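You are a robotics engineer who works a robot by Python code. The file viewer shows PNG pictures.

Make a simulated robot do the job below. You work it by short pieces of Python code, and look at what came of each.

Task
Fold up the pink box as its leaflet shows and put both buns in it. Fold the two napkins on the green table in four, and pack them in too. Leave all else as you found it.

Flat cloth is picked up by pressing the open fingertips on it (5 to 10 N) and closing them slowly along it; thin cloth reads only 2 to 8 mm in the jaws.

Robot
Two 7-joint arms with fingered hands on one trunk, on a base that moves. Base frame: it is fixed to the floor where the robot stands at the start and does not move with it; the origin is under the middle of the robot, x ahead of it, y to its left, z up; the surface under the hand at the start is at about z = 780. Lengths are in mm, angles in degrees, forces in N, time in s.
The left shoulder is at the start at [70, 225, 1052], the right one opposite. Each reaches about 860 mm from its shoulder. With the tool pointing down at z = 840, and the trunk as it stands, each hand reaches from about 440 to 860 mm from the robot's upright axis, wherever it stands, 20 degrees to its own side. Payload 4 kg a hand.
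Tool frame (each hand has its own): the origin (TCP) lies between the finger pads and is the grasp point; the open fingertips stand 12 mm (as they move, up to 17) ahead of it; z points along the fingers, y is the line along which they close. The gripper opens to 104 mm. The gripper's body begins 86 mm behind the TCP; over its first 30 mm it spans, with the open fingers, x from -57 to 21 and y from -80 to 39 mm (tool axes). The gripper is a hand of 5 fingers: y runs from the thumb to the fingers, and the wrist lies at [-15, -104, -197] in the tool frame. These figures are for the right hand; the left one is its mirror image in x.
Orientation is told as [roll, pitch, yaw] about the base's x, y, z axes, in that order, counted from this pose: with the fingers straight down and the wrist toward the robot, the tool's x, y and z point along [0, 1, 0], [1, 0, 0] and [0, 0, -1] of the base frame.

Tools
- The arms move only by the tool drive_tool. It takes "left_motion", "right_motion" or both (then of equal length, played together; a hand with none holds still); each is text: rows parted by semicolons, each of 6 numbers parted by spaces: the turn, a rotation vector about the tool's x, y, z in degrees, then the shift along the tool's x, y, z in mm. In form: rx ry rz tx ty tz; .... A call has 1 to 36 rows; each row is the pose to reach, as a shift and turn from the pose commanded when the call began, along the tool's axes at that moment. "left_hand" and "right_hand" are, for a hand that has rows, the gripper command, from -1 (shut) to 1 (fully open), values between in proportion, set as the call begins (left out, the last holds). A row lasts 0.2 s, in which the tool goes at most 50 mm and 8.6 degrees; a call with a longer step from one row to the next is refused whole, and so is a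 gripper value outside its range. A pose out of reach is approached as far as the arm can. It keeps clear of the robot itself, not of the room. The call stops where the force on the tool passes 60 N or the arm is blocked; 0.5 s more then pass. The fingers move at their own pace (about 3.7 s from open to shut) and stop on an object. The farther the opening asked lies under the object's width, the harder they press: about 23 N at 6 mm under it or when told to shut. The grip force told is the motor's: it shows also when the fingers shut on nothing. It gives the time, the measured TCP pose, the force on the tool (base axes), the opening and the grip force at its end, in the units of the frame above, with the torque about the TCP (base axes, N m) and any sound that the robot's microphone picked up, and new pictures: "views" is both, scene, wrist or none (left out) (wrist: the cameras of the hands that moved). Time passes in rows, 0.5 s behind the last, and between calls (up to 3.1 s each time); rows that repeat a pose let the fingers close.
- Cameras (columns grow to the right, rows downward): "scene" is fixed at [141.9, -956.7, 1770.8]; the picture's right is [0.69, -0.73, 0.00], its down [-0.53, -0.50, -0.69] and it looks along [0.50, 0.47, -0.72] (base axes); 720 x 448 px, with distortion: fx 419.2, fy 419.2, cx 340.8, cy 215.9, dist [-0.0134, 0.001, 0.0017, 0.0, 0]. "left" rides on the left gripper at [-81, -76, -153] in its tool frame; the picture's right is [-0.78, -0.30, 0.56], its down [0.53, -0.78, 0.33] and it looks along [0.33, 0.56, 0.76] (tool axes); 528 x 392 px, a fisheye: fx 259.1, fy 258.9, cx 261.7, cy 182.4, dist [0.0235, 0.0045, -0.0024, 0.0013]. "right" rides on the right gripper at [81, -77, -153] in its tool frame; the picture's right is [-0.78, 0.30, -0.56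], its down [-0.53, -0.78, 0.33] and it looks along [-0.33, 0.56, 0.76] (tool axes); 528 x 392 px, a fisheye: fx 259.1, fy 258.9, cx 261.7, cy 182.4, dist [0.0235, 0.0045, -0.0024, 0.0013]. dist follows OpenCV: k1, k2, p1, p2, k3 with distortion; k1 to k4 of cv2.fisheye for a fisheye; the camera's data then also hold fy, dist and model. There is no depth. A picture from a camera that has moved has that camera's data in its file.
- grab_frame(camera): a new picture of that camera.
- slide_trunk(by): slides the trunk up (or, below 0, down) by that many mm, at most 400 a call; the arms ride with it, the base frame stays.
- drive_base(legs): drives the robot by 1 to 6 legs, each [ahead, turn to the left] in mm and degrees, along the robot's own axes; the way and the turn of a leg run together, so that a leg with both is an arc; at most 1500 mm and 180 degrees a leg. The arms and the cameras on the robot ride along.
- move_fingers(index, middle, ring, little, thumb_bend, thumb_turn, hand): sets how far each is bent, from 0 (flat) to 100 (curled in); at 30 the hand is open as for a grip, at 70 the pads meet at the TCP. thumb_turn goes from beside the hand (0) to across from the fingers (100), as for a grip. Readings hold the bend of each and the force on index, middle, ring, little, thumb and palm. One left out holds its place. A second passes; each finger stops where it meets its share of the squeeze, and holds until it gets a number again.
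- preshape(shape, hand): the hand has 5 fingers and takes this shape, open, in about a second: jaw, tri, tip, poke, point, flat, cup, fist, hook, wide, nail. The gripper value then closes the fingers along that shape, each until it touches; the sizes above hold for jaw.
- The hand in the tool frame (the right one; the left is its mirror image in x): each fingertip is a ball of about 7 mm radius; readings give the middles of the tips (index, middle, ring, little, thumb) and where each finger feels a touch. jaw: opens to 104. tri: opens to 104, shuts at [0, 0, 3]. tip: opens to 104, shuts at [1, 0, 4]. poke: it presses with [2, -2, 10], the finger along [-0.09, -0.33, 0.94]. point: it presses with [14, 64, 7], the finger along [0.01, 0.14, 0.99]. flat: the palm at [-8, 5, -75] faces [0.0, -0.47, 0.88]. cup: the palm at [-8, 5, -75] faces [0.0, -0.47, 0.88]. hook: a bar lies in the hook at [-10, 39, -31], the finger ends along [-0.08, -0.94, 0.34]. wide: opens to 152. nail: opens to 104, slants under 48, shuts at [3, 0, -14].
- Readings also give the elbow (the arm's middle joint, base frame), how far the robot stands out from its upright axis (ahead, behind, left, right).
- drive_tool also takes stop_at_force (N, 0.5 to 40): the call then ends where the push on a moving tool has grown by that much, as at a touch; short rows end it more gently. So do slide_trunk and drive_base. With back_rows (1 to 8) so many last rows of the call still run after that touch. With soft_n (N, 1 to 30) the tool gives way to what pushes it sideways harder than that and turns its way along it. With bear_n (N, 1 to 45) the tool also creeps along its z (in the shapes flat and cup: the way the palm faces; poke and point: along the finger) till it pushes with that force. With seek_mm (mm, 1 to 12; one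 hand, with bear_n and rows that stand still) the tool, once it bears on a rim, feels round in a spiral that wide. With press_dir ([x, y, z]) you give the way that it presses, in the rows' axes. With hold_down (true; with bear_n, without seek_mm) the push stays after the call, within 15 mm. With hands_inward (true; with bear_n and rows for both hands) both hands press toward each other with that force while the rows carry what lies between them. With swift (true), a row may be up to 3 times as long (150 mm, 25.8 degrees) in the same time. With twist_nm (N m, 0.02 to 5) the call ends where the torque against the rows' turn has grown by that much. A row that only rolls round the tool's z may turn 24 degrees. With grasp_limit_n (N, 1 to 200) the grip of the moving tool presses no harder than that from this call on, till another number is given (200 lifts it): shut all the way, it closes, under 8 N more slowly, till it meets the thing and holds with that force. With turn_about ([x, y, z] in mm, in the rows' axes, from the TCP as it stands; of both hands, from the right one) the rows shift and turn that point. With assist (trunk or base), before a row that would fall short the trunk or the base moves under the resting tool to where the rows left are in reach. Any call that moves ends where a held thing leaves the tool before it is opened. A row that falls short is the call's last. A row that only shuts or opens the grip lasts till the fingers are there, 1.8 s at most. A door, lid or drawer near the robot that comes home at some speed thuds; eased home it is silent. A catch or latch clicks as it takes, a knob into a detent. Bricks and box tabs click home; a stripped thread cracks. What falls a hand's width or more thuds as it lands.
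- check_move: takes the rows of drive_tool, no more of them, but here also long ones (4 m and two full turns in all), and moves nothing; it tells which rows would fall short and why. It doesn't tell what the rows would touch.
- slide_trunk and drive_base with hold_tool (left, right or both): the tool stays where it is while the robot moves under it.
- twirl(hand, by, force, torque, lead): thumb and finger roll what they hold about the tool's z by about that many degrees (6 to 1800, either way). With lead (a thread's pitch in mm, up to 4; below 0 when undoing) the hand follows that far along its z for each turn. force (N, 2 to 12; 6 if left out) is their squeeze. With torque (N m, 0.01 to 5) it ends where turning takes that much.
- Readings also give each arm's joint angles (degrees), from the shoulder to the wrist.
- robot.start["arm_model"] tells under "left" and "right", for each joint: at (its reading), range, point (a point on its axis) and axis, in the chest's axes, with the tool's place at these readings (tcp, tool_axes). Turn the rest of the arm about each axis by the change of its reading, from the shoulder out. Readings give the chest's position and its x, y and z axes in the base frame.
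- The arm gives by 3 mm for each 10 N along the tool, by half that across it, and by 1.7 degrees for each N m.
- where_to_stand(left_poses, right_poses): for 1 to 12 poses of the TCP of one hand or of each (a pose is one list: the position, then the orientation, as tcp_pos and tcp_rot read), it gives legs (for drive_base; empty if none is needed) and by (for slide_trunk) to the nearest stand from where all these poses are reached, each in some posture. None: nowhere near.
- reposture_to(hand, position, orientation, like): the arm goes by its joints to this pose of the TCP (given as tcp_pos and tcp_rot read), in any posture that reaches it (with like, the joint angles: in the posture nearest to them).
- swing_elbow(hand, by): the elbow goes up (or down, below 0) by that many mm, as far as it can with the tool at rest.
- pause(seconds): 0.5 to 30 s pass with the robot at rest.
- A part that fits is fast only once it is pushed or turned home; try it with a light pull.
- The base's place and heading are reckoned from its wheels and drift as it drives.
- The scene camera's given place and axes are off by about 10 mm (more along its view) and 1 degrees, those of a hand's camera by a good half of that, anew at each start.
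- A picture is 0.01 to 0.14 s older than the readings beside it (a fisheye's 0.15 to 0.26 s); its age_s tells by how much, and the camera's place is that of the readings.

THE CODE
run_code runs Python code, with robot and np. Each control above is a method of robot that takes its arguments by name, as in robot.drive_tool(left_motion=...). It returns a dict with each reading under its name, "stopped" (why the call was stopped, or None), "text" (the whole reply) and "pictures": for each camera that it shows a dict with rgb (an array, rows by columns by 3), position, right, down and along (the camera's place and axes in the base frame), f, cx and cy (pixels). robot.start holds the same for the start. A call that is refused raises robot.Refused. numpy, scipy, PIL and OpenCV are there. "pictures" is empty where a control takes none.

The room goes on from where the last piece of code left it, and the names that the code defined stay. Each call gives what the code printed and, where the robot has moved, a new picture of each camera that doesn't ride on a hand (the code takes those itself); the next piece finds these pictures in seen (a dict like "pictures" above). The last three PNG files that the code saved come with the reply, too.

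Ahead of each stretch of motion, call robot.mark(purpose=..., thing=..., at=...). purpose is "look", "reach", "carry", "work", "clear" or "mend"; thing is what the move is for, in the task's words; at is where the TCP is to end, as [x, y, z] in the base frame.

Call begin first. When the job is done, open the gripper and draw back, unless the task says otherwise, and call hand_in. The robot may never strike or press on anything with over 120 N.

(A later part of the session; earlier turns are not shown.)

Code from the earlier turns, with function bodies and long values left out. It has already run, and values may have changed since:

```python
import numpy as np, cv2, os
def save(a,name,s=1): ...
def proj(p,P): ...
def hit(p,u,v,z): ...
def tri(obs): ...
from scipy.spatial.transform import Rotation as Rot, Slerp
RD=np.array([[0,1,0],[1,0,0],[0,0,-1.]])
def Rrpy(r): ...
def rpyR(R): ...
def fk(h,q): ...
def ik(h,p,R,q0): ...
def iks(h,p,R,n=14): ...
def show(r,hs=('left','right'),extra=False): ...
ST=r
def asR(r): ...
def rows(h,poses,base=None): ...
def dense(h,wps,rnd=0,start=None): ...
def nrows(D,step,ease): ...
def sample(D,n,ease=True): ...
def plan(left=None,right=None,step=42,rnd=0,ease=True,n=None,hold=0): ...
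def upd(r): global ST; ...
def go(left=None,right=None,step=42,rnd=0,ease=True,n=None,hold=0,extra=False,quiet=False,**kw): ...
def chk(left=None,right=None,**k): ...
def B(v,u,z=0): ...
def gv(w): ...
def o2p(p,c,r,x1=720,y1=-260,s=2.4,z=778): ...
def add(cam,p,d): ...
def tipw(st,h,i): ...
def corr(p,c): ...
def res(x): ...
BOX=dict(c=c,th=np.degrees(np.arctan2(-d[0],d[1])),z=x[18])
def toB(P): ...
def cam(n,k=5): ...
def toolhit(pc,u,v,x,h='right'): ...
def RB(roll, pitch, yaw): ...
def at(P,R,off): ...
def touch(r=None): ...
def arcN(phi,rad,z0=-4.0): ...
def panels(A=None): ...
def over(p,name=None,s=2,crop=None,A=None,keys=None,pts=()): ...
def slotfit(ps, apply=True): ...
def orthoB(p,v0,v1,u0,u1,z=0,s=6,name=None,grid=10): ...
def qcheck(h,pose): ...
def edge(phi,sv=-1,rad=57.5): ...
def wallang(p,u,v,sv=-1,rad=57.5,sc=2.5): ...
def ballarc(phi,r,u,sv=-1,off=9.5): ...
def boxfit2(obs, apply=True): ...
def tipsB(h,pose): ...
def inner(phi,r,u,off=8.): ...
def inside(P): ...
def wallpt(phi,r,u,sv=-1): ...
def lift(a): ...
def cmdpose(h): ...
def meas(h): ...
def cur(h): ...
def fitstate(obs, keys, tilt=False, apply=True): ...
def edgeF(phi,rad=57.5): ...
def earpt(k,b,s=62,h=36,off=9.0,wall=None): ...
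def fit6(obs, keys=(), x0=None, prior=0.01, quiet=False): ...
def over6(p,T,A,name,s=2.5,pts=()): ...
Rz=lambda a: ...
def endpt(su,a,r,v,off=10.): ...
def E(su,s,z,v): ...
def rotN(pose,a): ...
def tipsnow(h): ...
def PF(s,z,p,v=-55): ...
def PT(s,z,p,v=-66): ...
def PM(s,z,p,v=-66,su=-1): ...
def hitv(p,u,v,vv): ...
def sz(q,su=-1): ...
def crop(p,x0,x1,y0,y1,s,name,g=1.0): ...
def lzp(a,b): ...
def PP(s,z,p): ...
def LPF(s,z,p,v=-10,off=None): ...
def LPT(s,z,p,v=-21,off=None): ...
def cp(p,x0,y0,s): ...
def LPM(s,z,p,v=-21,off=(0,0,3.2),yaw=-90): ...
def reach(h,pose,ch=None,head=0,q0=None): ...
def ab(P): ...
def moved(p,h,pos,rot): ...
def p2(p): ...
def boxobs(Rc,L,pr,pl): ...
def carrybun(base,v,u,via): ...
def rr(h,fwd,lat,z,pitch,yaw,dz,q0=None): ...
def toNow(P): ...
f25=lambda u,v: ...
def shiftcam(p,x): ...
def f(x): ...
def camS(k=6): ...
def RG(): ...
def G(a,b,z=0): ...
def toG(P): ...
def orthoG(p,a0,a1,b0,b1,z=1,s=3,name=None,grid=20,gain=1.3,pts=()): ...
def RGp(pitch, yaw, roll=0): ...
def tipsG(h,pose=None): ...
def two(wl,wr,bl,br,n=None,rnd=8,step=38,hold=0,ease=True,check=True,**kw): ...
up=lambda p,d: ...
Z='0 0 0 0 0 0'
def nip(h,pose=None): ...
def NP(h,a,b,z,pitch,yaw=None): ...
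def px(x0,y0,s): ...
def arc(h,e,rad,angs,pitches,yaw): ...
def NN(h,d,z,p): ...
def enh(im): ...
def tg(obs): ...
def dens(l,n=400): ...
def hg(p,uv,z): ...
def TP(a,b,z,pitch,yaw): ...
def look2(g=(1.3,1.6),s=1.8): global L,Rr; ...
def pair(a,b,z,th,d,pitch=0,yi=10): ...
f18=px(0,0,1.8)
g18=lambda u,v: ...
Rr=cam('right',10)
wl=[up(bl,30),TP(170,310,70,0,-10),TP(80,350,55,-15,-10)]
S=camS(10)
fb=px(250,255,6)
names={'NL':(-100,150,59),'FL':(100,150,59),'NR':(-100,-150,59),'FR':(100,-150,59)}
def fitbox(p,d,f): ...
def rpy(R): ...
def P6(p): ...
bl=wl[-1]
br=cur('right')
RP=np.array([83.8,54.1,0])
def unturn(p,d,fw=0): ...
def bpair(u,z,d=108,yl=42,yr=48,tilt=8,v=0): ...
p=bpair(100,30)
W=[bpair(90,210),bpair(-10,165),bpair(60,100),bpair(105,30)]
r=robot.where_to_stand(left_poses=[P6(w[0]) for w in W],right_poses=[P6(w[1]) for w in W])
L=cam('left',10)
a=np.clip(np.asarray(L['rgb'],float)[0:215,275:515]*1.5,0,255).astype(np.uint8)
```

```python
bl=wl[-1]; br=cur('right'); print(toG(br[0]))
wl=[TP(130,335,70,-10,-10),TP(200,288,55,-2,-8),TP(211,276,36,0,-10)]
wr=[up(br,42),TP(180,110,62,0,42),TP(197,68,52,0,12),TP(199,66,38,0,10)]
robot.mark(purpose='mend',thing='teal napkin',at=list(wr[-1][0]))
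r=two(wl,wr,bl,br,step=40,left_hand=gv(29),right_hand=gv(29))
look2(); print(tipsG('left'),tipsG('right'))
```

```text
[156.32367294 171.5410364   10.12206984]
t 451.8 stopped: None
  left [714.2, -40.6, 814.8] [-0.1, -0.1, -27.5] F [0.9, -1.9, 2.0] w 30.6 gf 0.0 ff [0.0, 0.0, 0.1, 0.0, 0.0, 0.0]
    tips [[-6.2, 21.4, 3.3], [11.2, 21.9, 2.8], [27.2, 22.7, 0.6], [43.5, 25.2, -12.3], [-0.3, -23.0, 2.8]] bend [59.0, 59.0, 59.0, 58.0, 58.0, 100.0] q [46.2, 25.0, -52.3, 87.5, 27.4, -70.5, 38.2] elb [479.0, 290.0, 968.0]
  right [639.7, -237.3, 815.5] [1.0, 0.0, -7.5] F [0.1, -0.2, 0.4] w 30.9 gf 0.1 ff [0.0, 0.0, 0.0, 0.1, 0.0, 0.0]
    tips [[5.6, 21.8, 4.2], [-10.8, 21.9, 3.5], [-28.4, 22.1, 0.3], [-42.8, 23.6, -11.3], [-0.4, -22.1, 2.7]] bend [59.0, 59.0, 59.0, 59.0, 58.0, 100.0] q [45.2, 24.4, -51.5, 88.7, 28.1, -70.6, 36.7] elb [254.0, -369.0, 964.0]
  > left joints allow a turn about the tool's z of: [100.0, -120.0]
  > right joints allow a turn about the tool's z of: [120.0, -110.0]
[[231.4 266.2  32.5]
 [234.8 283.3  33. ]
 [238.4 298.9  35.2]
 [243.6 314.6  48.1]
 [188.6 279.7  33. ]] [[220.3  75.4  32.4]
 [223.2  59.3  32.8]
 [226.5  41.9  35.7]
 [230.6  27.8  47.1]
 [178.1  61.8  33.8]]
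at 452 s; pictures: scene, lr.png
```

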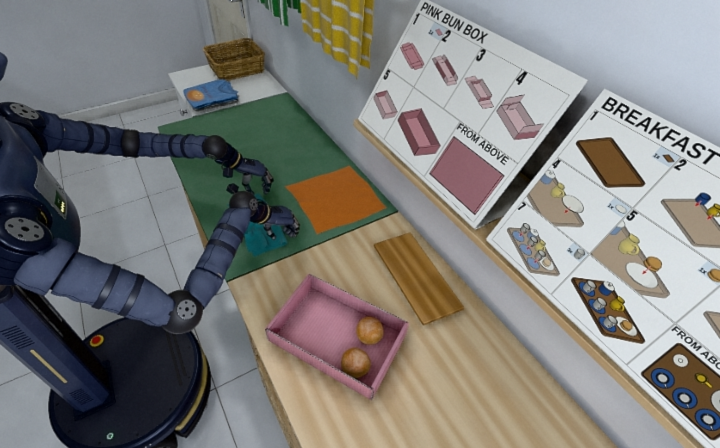

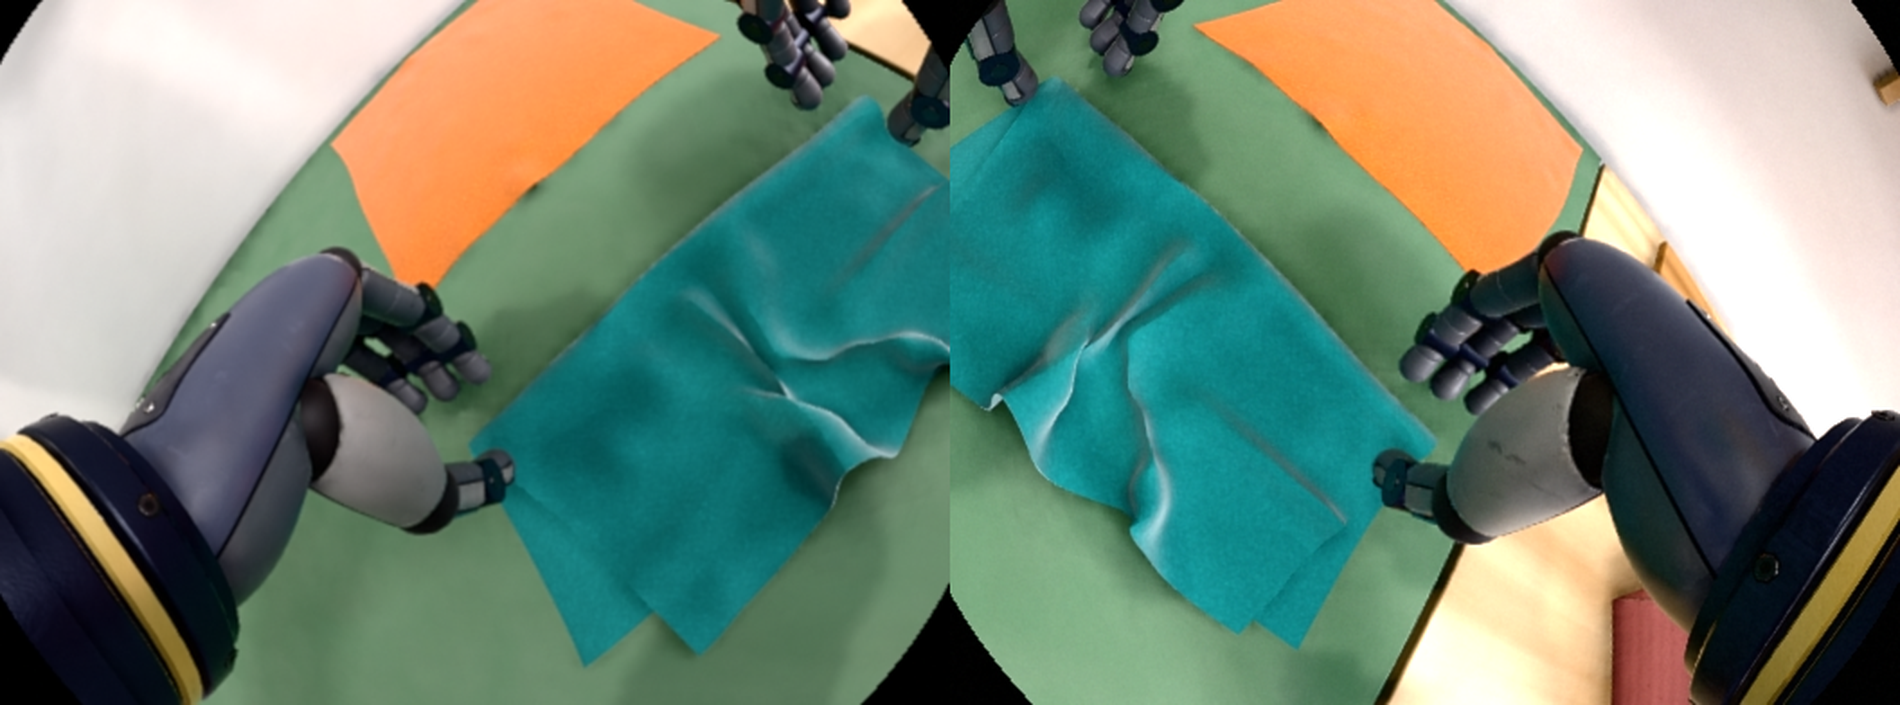

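```python
print('loop L',tg([(L,*f18(470,442)),(Rr,*g18(1055,76))]),'loop R',tg([(L,*f18(868,95)),(Rr,*g18(1436,443))]))
for z in (10,14,18):
    print(z,[hg(L,f18(*q),z) for q in [(470,442),(520,395),(600,316),(700,226),(790,153),(868,95)]])
    print(z,[hg(Rr,g18(*q),z) for q in [(1055,76),(1100,115),(1200,196),(1280,277),(1370,375),(1436,443)]])
print('bottom',hg(L,f18(586,666),3),hg(L,f18(652,611),3),hg(Rr,g18(1298,649),3),hg(Rr,g18(1254,621),3),'top',hg(L,f18(700,656),4),hg(Rr,g18(1240,634),4))
a=orthoG(L,70,250,120,330,z=8,s=4,gain=1.6); b=orthoG(Rr,70,250,20,230,z=8,s=4,gain=1.9)
save(np.hstack([a,b]),'o.png')
```

```text
loop L (array([213.4, 293.1,  15.8]), array([0., 0.])) loop R (array([204.4,  43.9,  19.4]), array([0., 0.]))
10 [[216.3, 295.8], [218.8, 262.3], [222.7, 211.3], [222.4, 150.1], [217.2, 92.1], [208.8, 35.0]]
10 [[216.8, 298.6], [219.1, 261.4], [224.7, 194.7], [221.8, 142.3], [214.6, 83.7], [209.3, 39.2]]
14 [[214.3, 293.9], [216.7, 261.1], [220.6, 211.3], [220.2, 151.4], [215.2, 94.6], [206.9, 38.8]]
14 [[214.5, 294.8], [216.7, 258.4], [222.2, 193.2], [219.4, 142.0], [212.3, 84.7], [207.2, 41.2]]
18 [[212.2, 292.0], [214.6, 260.0], [218.4, 211.2], [218.0, 152.6], [213.1, 97.2], [205.1, 42.6]]
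18 [[212.2, 291.0], [214.4, 255.4], [219.8, 191.7], [217.0, 141.6], [210.1, 85.7], [205.1, 43.2]]
bottom [101.3, 302.5] [108.4, 266.0] [99.5, 45.5] [100.8, 67.1] top [82.4, 259.1] [93.5, 69.4]
at 452 s; pictures: o.png
```

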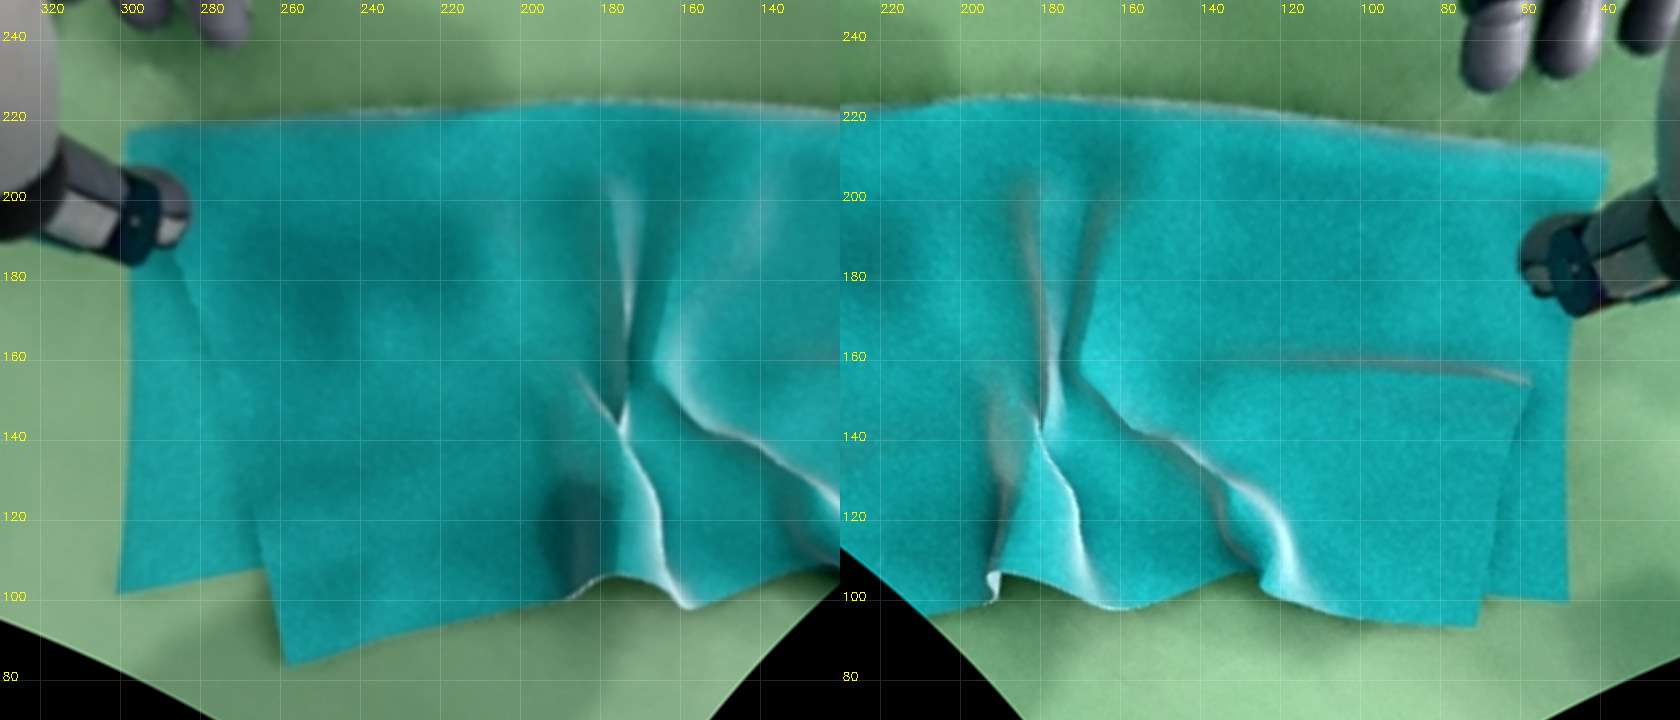

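```python
bl,br=wl[-1],wr[-1]
gl=TP(211,271,12,0,-10); gr=TP(199,66,12.5,0,10)
wl=[up(gl,12),gl]; wr=[gr]
robot.mark(purpose='mend',thing='teal napkin',at=list(gr[0]))
r=two(wl,wr,bl,br,n=4,rnd=3)
r=upd(robot.drive_tool(left_motion=Z,right_motion=Z,left_hand=-1,right_hand=-1)); show(r,extra=True)
bl,br=wl[-1],wr[-1]
wl=[TP(204,272,38,0,-10)]; wr=[TP(195,65,38,0,10)]
r=two(wl,wr,bl,br,n=4,rnd=0)
look2()
a=np.hstack([np.clip(Rr['rgb'][0:100,0:110]*2.2,0,255),np.clip(L['rgb'][0:100,415:525]*1.9,0,255)]); save(a,'z.png',8)
```

```text
t 453.1 stopped: None
  left [712.0, -44.7, 792.7] [-0.2, -0.1, -27.5] F [-0.1, -1.5, 6.9] w 30.6 gf 0.2 ff [0.0, 0.1, 0.0, 0.0, 0.0, 0.1]
    tips [[-6.2, 21.4, 3.3], [11.2, 21.9, 2.8], [27.2, 22.7, 0.6], [43.5, 25.2, -12.3], [-0.3, -23.0, 2.8]] bend [59.0, 59.0, 59.0, 58.0, 58.0, 100.0] q [44.6, 23.8, -53.0, 85.0, 25.8, -67.7, 38.4] elb [473.0, 286.0, 960.0]
  right [639.6, -236.8, 793.1] [1.0, -0.1, -7.4] F [-1.1, 1.3, 3.9] w 31.3 gf 10.1 ff [0.0, 0.1, 0.1, 0.0, 0.0, 0.1]
    tips [[6.5, 20.9, 2.8], [-10.8, 21.9, 3.5], [-28.0, 18.7, -0.3], [-43.1, 20.1, -12.1], [-0.6, -20.8, 1.7]] bend [60.0, 59.0, 61.0, 62.0, 58.0, 100.0] q [43.5, 23.7, -52.1, 86.4, 26.7, -67.4, 36.4] elb [251.0, -364.0, 956.0]
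  > left joints allow a turn about the tool's z of: [100.0, -110.0]
  > right joints allow a turn about the tool's z of: [120.0, -100.0]
t 455.6 stopped: None
  left [711.3, -45.9, 792.5] [-0.3, -0.1, -27.5] F [-0.4, -3.2, 2.5] w 0.0 gf 22.9 ff [0.0, 0.0, 0.0, 0.1, 0.0, 0.0]
    tips [[-6.2, 0.7, 4.7], [9.8, 1.7, 3.8], [28.2, -1.1, -0.2], [42.9, 1.0, -11.9], [-1.6, -13.4, 1.8]] bend [71.0, 72.0, 72.0, 72.0, 64.0, 100.0] q [45.2, 24.2, -54.1, 84.9, 26.3, -67.2, 39.2] elb [475.0, 287.0, 964.0]
  right [639.7, -236.8, 792.5] [1.0, -0.2, -7.4] F [1.2, 0.2, 3.3] w 5.8 gf 22.9 ff [0.6, 0.0, 0.1, 0.1, 0.0, 0.0]
    tips [[5.5, 10.9, 4.4], [-10.1, 9.0, 3.3], [-28.4, 4.9, 0.4], [-43.2, 6.9, -11.8], [3.2, 0.5, -1.3]] bend [67.0, 69.0, 70.0, 71.0, 70.0, 100.0] q [43.4, 23.7, -52.1, 86.3, 26.4, -67.1, 36.5] elb [250.0, -364.0, 957.0]
  > left joints allow a turn about the tool's z of: [100.0, -110.0]
  > right joints allow a turn about the tool's z of: [120.0, -100.0]
t 457.1 stopped: None
  left [706.2, -41.8, 816.7] [-0.3, -0.1, -27.5] F [1.7, -3.3, -0.3] w 0.0 gf 23.0 ff [0.0, 0.1, 0.0, 0.1, 0.1, 0.0]
    tips [[-6.9, 2.0, 3.8], [7.7, 1.1, 3.8], [28.2, -1.1, -0.2], [42.9, 1.0, -11.9], [-2.3, -12.3, 2.9]] bend [70.0, 71.0, 72.0, 72.0, 66.0, 100.0] q [46.0, 25.5, -53.1, 89.2, 27.3, -71.1, 39.6] elb [478.0, 293.0, 969.0]
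  right [635.6, -236.6, 815.6] [1.0, 0.0, -7.4] F [0.6, 0.8, -1.8] w 3.7 gf 23.4 ff [0.0, 0.0, 0.0, 0.1, 0.1, 0.0]
    tips [[7.9, 10.7, 3.3], [-9.9, 9.6, 4.4], [-28.0, 4.2, 0.2], [-43.1, 6.5, -12.0], [3.2, 0.5, -1.3]] bend [68.0, 69.0, 71.0, 71.0, 71.0, 100.0] q [44.4, 24.6, -51.1, 89.8, 27.7, -70.9, 36.7] elb [251.0, -370.0, 962.0]
  > left joints allow a turn about the tool's z of: [110.0, -120.0]
  > right joints allow a turn about the tool's z of: [120.0, -110.0]
at 457 s; pictures: scene, lr.png, z.png
```

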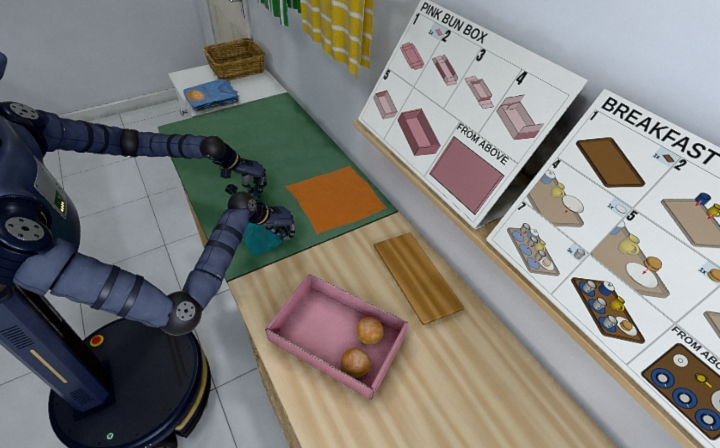

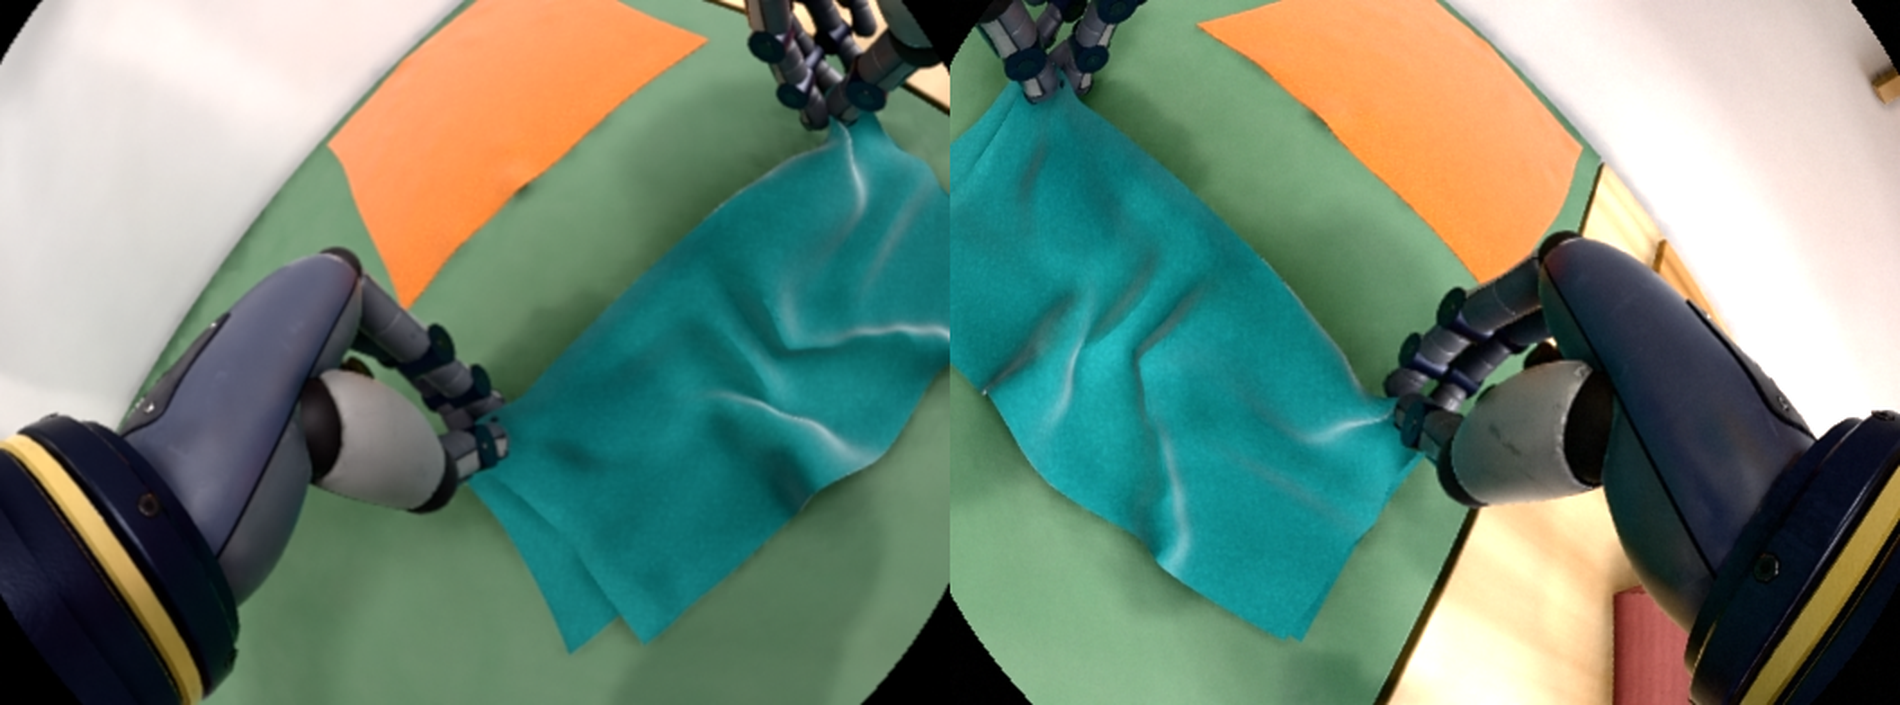

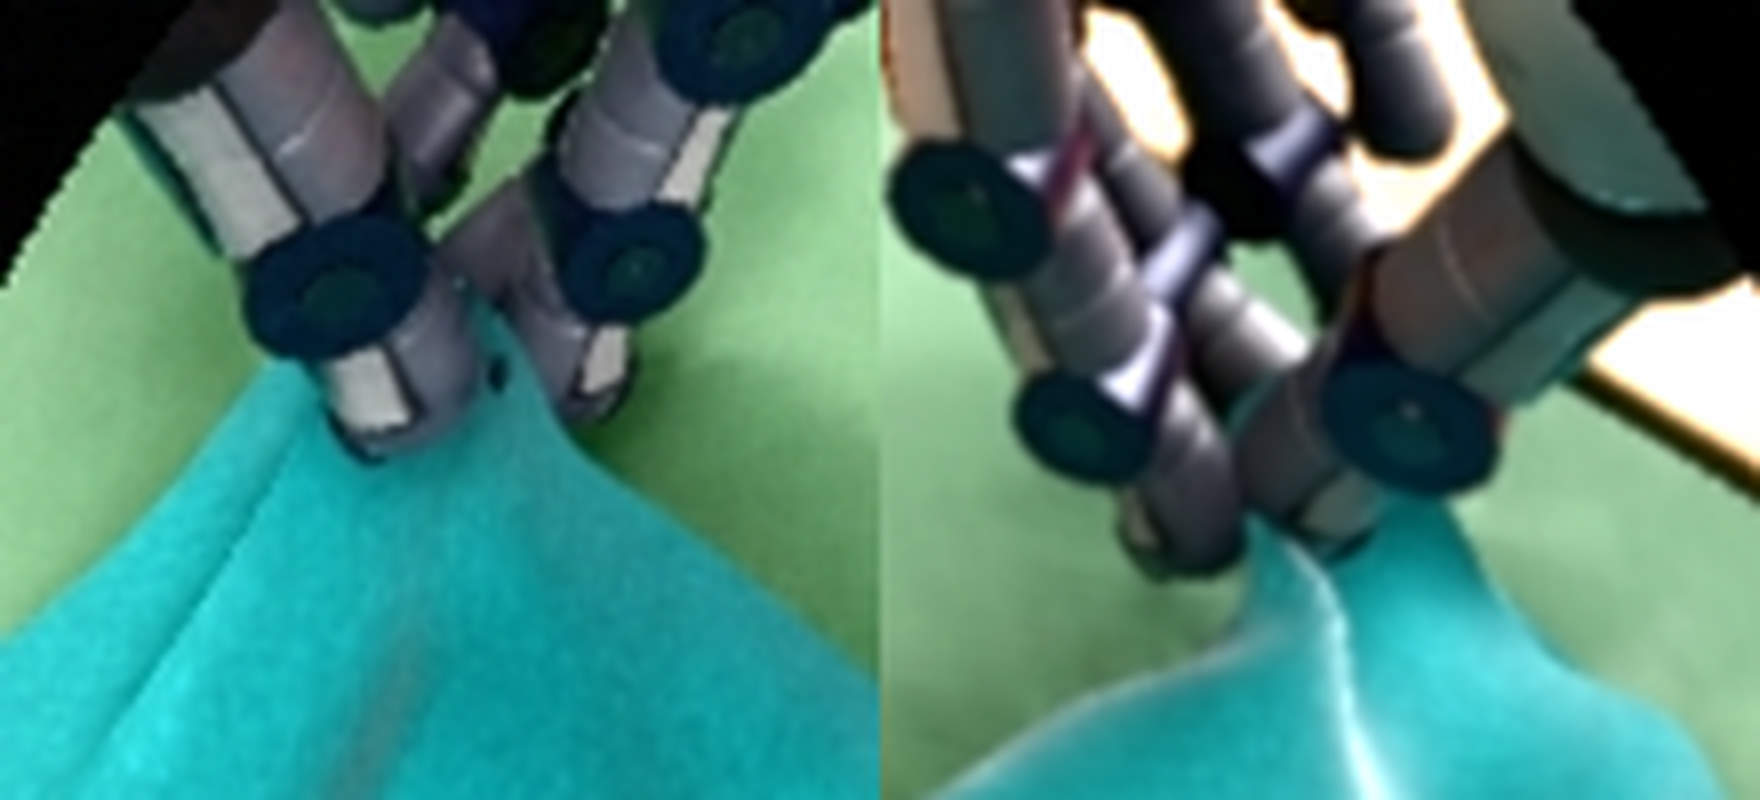

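```python
def nipoff(h):
    T=np.array(ST[h+'_fingertips']); return (T[4]+(T[0]*.6+T[1]*.4))/2*[0,1,0]+[0,0,4]
NO={h:nipoff(h) for h in ('left','right')}; print(NO)
def npair(a,b,z,th,d,pitch=0,yi=10):
    t=np.radians(th); e=np.array([-np.sin(t),np.cos(t)])*d/2
    return NP('left',a+e[0],b+e[1],z,pitch,th-yi),NP('right',a-e[0],b-e[1],z,pitch,th+yi)
print(nip('left'),nip('right'))
bl,br=wl[-1],wr[-1]
W=[npair(165,170,110,0,209,-4),npair(90,172,165,0,212,-12),npair(10,174,168,0,213,-20),npair(-18,175,150,0,213,-22)]
W2=[npair(-20,175,103,0,213,-22),npair(20,175,93,0,214,-14),npair(60,175,73,0,214,-4),npair(87,175,38,0,214,6),npair(98,175,15,0,214,10)]
t=robot.check_move(left_motion=rows('left',[w[0] for w in W+W2],base=bl),right_motion=rows('right',[w[1] for w in W+W2],base=br))['text']; print(t.split('\nleft fing')[0])
if t.startswith('every'):
    wl=[w[0] for w in W]; wr=[w[1] for w in W]
    robot.mark(purpose='carry',thing='teal napkin',at=list(wr[-1][0]))
    r=two(wl,wr,bl,br,step=24,rnd=12)
    look2(); S=camS(); crop(S,150,310,150,310,6,'s.png',1.4)
```

```text
{'left': array([ 0.  , -5.33,  4.  ]), 'right': array([0.  , 5.38, 4.  ])}
[198.8 273.4  33.7] [201.   66.5  32.6]
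left hand would fall short: row 3, 4, 5 (row 3: joint 4 at its end (1 is at the shoulder); short by 12.0 mm and 1.0 degrees; another posture of the arm reaches the last pose; with assist the robot looks for a place from which the rows are in reach)
right hand would fall short: row 3, 4, 5 (row 3: joint 4 at its end (1 is at the shoulder); short by 14.0 mm and 1.0 degrees; another posture of the arm reaches the last pose; with assist the robot looks for a place from which the rows are in reach)
at 457 s; pictures: scene
```

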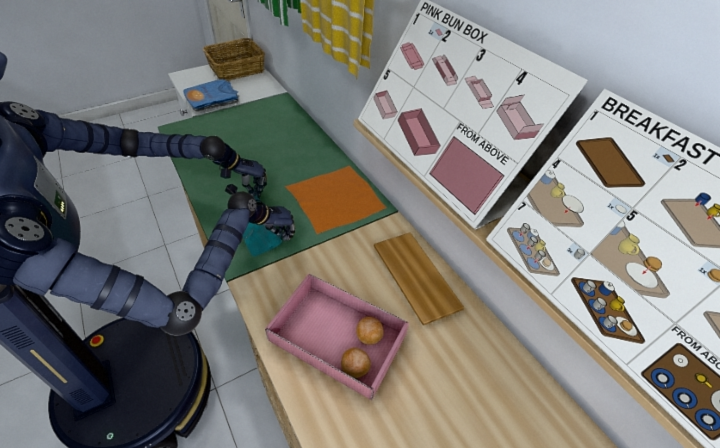

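```python
def ck(wl_=None,wr_=None,bl_=None,br_=None):
    m={}
    if wl_: m['left_motion']=rows('left',wl_,base=bl_ or bl)
    if wr_: m['right_motion']=rows('right',wr_,base=br_ or br)
    t=robot.check_move(**m)['text']; return '\n'.join(l.split('; another')[0].split('; with assist')[0] for l in t.split('\n') if 'fingertips' not in l)
for p in (-10,-5,0,5,10):
    W=[npair(165,170,110,0,209,0),npair(90,172,165,0,212,p),npair(10,174,165,0,213,p),npair(-18,175,145,0,213,p),npair(-20,175,103,0,213,p)]
    print(p,ck([w[0] for w in W],[w[1] for w in W]))
for p in (-25,-35):
  for yaw in (0,-15,-30):
    Wr=[TP(100,66,60,0,10),TP(-15,175,30,p,yaw),TP(-15,175,5,p,yaw),TP(4,175,-6,p,yaw),TP(-6,175,12,p,yaw),TP(20,175,150,p*.3,yaw)]
    Wl=[TP(100,280,60,0,-10)]+[TP(100,175,30,0,-120)]*2+[TP(100,175,13,0,-120)]*2+[TP(126,175,150,0,-130)]
    print(p,yaw,ck(Wl,Wr))
```

```text
-10 left hand would fall short: row 4 (row 4: joint 4 at its end (1 is at the shoulder); short by 19.0 mm and 0.0 degrees
right hand would fall short: row 4 (row 4: joint 4 at its end (1 is at the shoulder); short by 24.0 mm and 0.0 degrees
-5 right hand would fall short: row 4 (row 4: joint 4 at its end (1 is at the shoulder); short by 5.0 mm and 0.0 degrees
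0 every row is in reach
5 every row is in reach
10 every row is in reach
-25 0 every row is in reach
-25 -15 every row is in reach
-25 -30 every row is in reach
-35 0 every row is in reach
-35 -15 every row is in reach
-35 -30 right hand would fall short: row 6 (row 6: the arm would meet the robot's body; short by 23.0 mm and 4.0 degrees
at 457 s; pictures: scene
```

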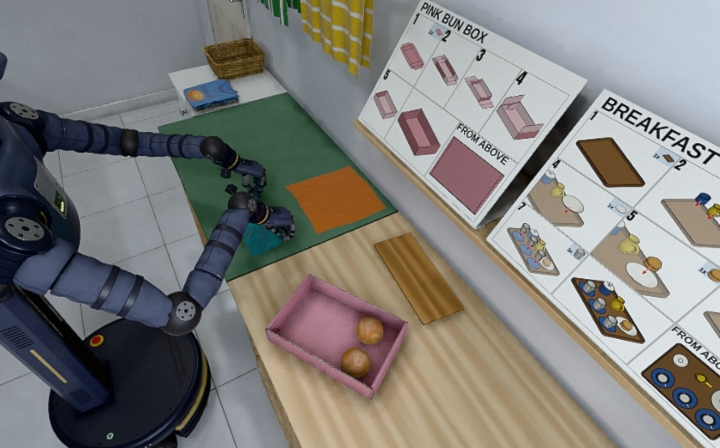

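```python
W=[npair(165,169,110,0,209,0),npair(90,167,165,0,212,2),npair(15,165,163,0,213,3),npair(-18,165,145,0,213,3)]
wl=[w[0] for w in W]; wr=[w[1] for w in W]
robot.mark(purpose='carry',thing='teal napkin',at=list(wr[-1][0]))
r=two(wl,wr,bl,br,step=24,rnd=12)
look2(); S=camS(); crop(S,150,310,150,310,6,'s.png',1.4)
```

```text
t 460.5 stopped: None
  left [498.8, 22.0, 928.1] [-0.6, 2.6, -27.5] F [0.8, -6.8, 1.8] w 0.0 gf 22.9 ff [0.1, 0.0, 0.1, 0.0, 0.1, 0.0]
    tips [[-6.9, 2.0, 3.8], [7.7, 1.1, 3.8], [28.2, -1.1, -0.2], [42.9, 1.0, -11.9], [-2.3, -12.3, 2.9]] bend [70.0, 71.0, 72.0, 72.0, 67.0, 100.0] q [45.3, 36.0, -53.8, 139.1, 34.5, -106.6, 63.4] elb [473.0, 351.0, 985.0]
  right [424.6, -179.8, 927.4] [1.3, 2.5, -7.5] F [3.3, 3.0, -0.9] w 3.7 gf 22.8 ff [0.0, 0.0, 0.0, 0.0, 0.1, 0.0]
    tips [[8.2, 10.3, 3.7], [-9.9, 9.6, 4.4], [-28.0, 4.2, 0.2], [-43.1, 6.5, -12.0], [2.3, 1.0, -1.3]] bend [67.0, 69.0, 71.0, 71.0, 71.0, 100.0] q [39.1, 36.7, -47.0, 141.0, 34.0, -106.1, 57.3] elb [193.1, -416.0, 968.0]
  > left joints allow a turn about the tool's z of: [250.0, -80.0]
  > right joints allow a turn about the tool's z of: [80.0, -250.0]
at 461 s; pictures: scene, lr.png, s.png
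```

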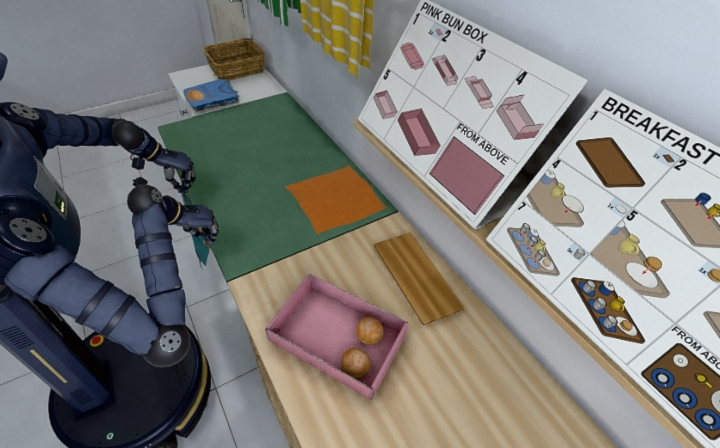

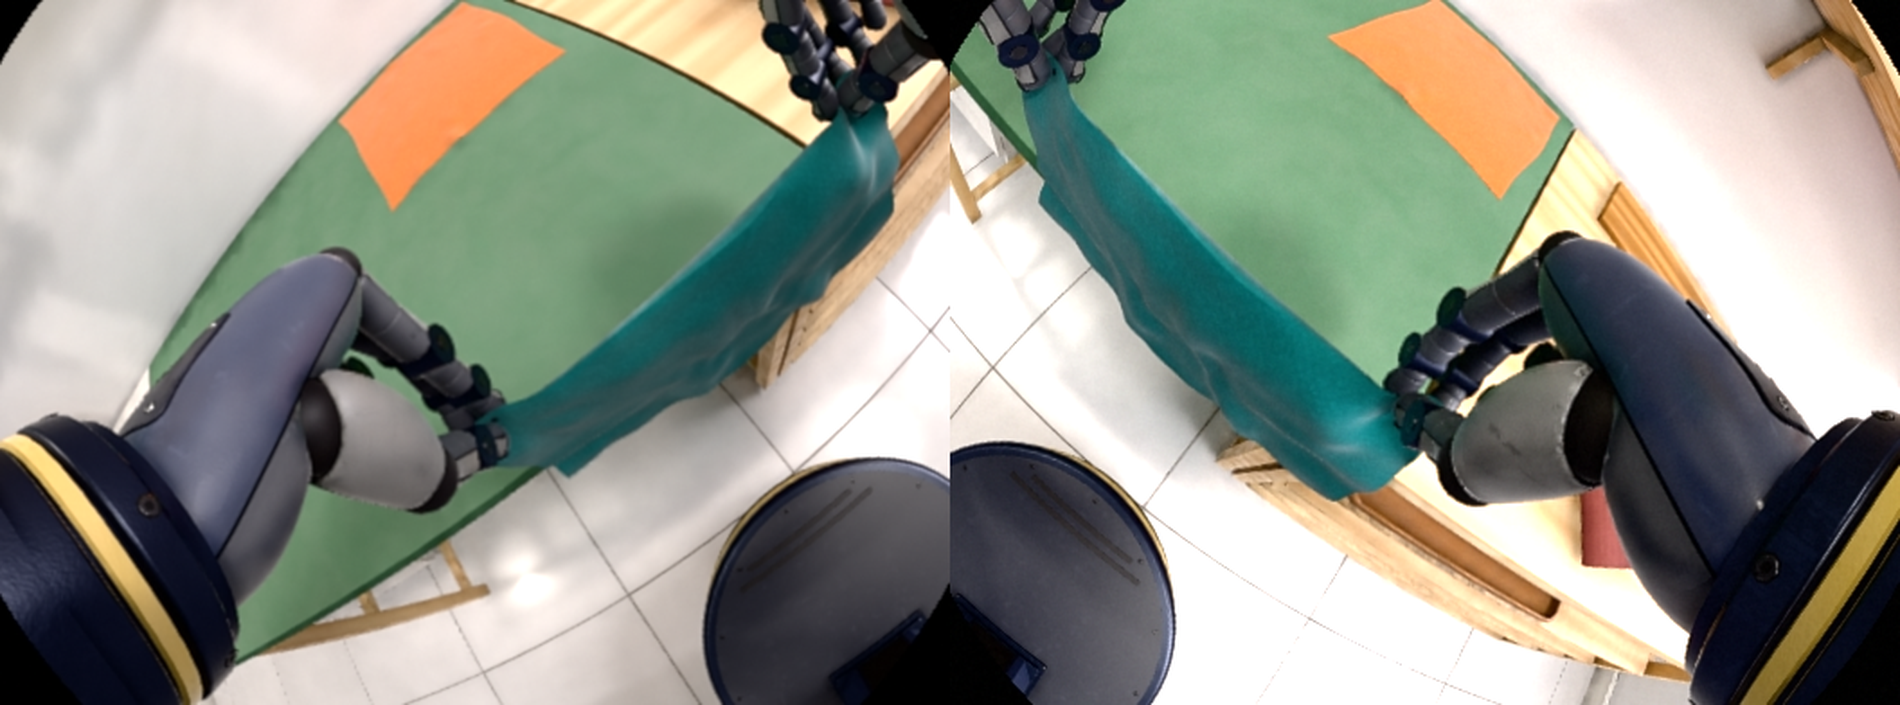

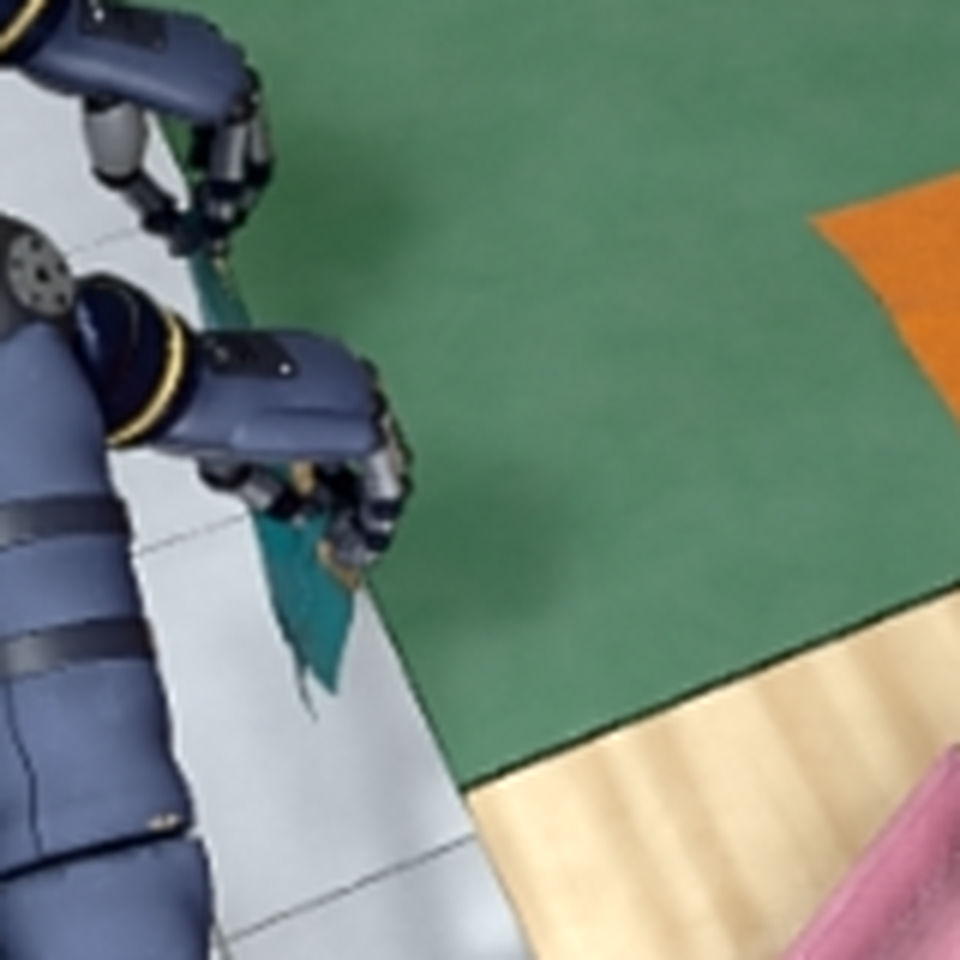

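```python
bl,br=wl[-1],wr[-1]
W=[npair(-20,165,98,0,213,3),npair(18,165,85,0,214,3),npair(55,165,63,0,214,5),npair(78,165,33,0,214,8),npair(88,165,15,0,214,10)]
wl=[w[0] for w in W]; wr=[w[1] for w in W]
robot.mark(purpose='carry',thing='teal napkin',at=list(wr[-1][0]))
r=two(wl,wr,bl,br,step=17,rnd=8)
look2(); print(nip('left'),nip('right'))
a=orthoG(L,-60,120,120,330,z=2,s=4,gain=1.5); b=orthoG(Rr,-60,120,10,220,z=2,s=4,gain=1.7)
save(np.hstack([a,b]),'o.png')
```

```text
t 464.7 stopped: None
  left [600.5, -10.1, 797.7] [-1.8, 9.8, -27.6] F [0.4, -5.1, 1.4] w 0.0 gf 22.9 ff [0.0, 0.0, 0.1, 0.1, 0.0, 0.0]
    tips [[-6.9, 2.0, 3.8], [7.7, 1.1, 3.8], [28.2, -1.1, -0.2], [42.9, 1.0, -11.9], [-2.3, -12.3, 2.9]] bend [70.0, 71.0, 72.0, 72.0, 67.0, 100.0] q [41.9, 32.6, -58.2, 105.9, 32.9, -81.3, 49.6] elb [463.0, 336.0, 965.0]
  right [526.8, -210.6, 797.8] [2.4, 9.8, -7.2] F [-0.3, 1.7, -0.9] w 3.7 gf 23.2 ff [0.0, 0.0, 0.0, 0.0, 0.0, 0.1]
    tips [[8.2, 10.3, 3.7], [-9.9, 9.6, 4.4], [-28.0, 4.2, 0.2], [-43.1, 6.5, -12.0], [2.3, 1.0, -1.3]] bend [67.0, 69.0, 71.0, 71.0, 71.0, 100.0] q [37.2, 32.2, -52.2, 107.2, 32.2, -82.1, 43.9] elb [201.0, -394.0, 950.0]
  > left joints allow a turn about the tool's z of: [200.0, -130.0]
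  > right joints allow a turn about the tool's z of: [50.0, -200.0]
[ 87.9 271.6  15.7] [88.6 58.3 13.9]
at 465 s; pictures: scene, lr.png, o.png
```

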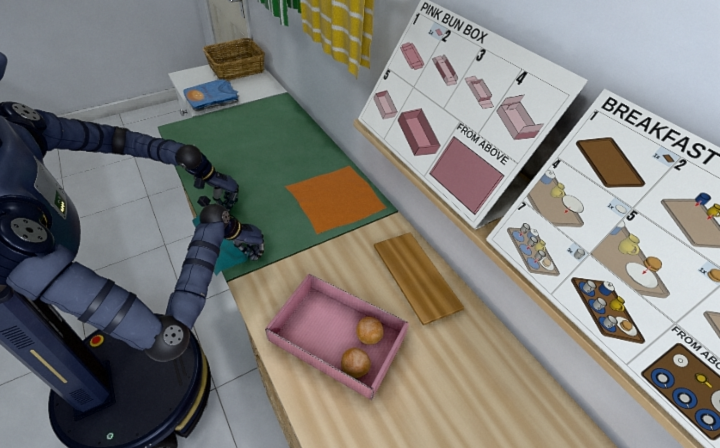

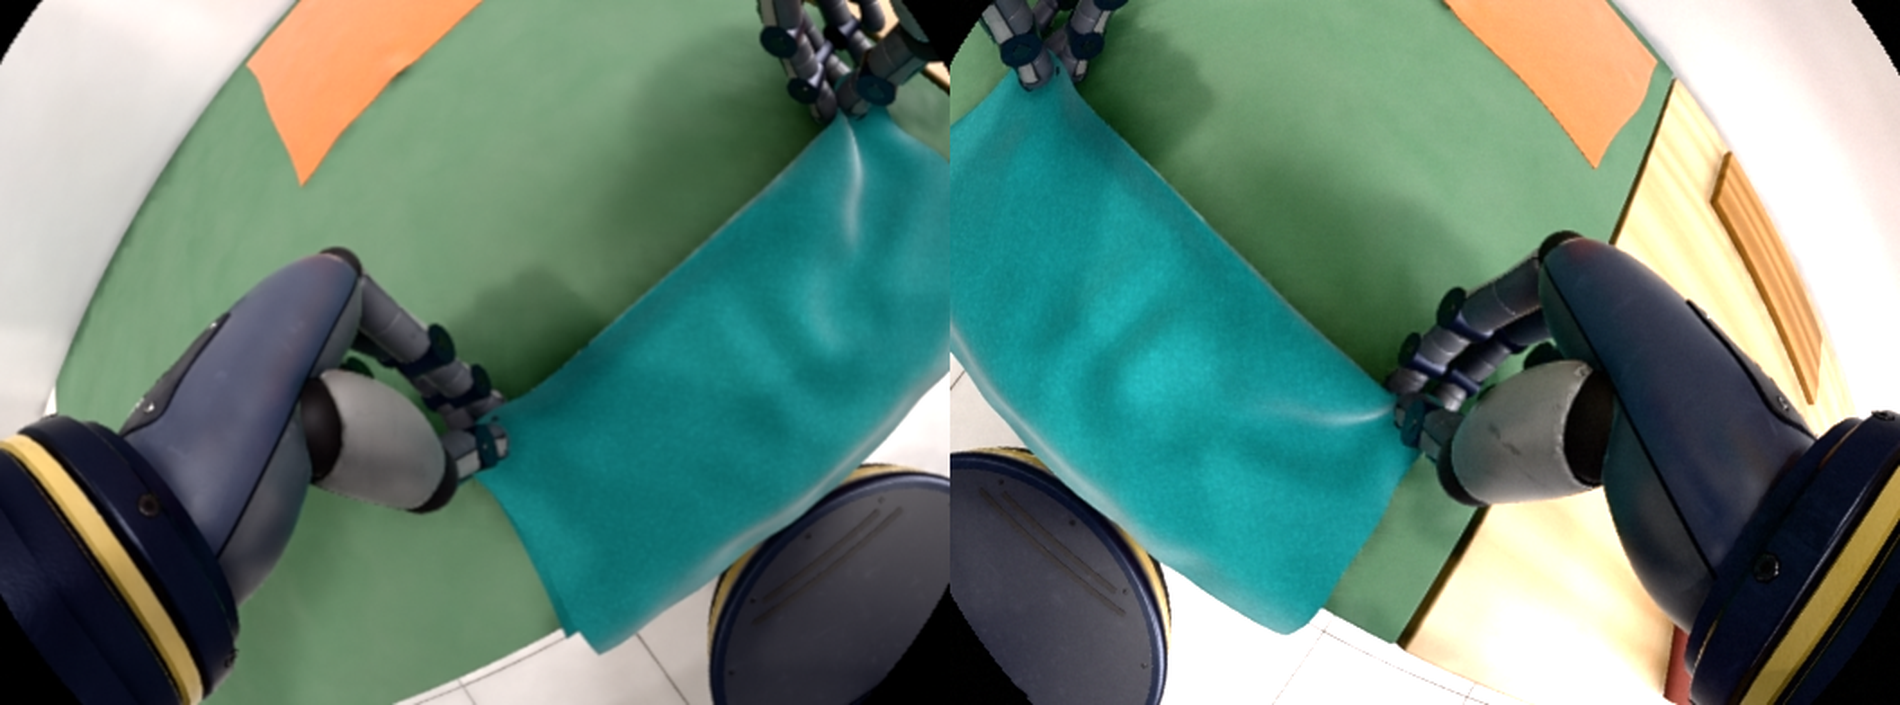

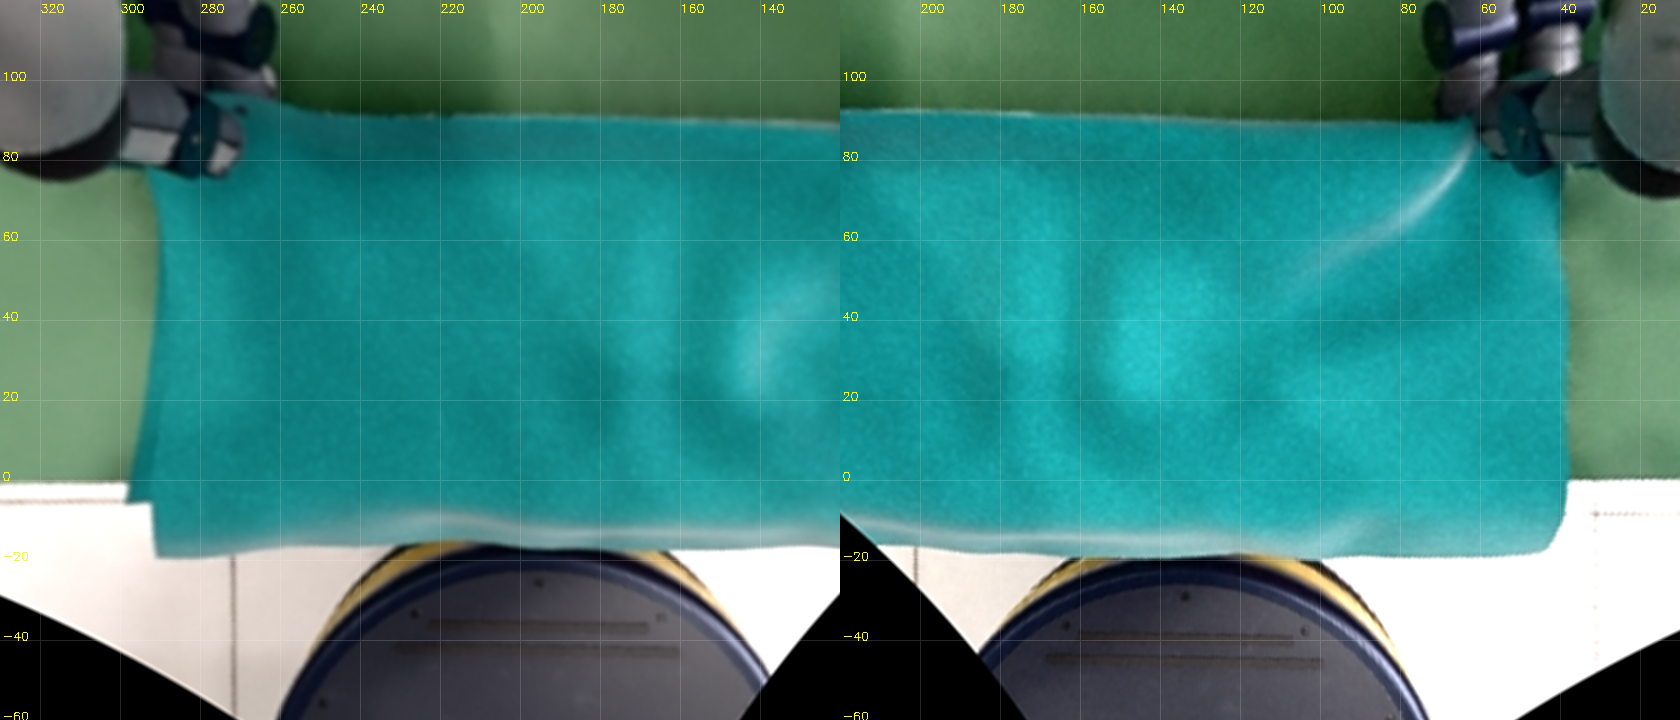

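```python
S=camS(14); crop(S,175,275,205,295,11,'s.png',1.5)
L=cam('left',10); Rr=cam('right',10)
a=np.clip(np.asarray(L['rgb'],float)[230:390,260:460]*1.6,0,255).astype(np.uint8)
b=np.clip(np.asarray(Rr['rgb'],float)[230:390,60:260]*1.9,0,255).astype(np.uint8)
save(enh(cv2.resize(np.hstack([a,b]),None,fx=4.5,fy=4.5,interpolation=cv2.INTER_CUBIC)),'l.png')
print(toG(S['position']),toG(L['position']),toG(Rr['position']))
for q in [(0,37,2),(0,0,2),(-15,40,-15),(-15,40,-30),(-15,40,-45),(0,297,2)]: print(q,((proj(S,G(*q)[None])[0]+.5-[175,205])*11).round())
```

```text
[ -63.92182443 -781.62337009  988.81409574] [ 33.04502862 203.29165917 190.45697324] [ 26.16511698 120.14225752 182.12978017]
(0, 37, 2) [520. 740.]
(0, 0, 2) [564. 840.]
(-15, 40, -15) [474. 793.]
(-15, 40, -30) [486. 826.]
(-15, 40, -45) [497. 859.]
(0, 297, 2) [253. 131.]
at 465 s; pictures: s.png, l.png
```

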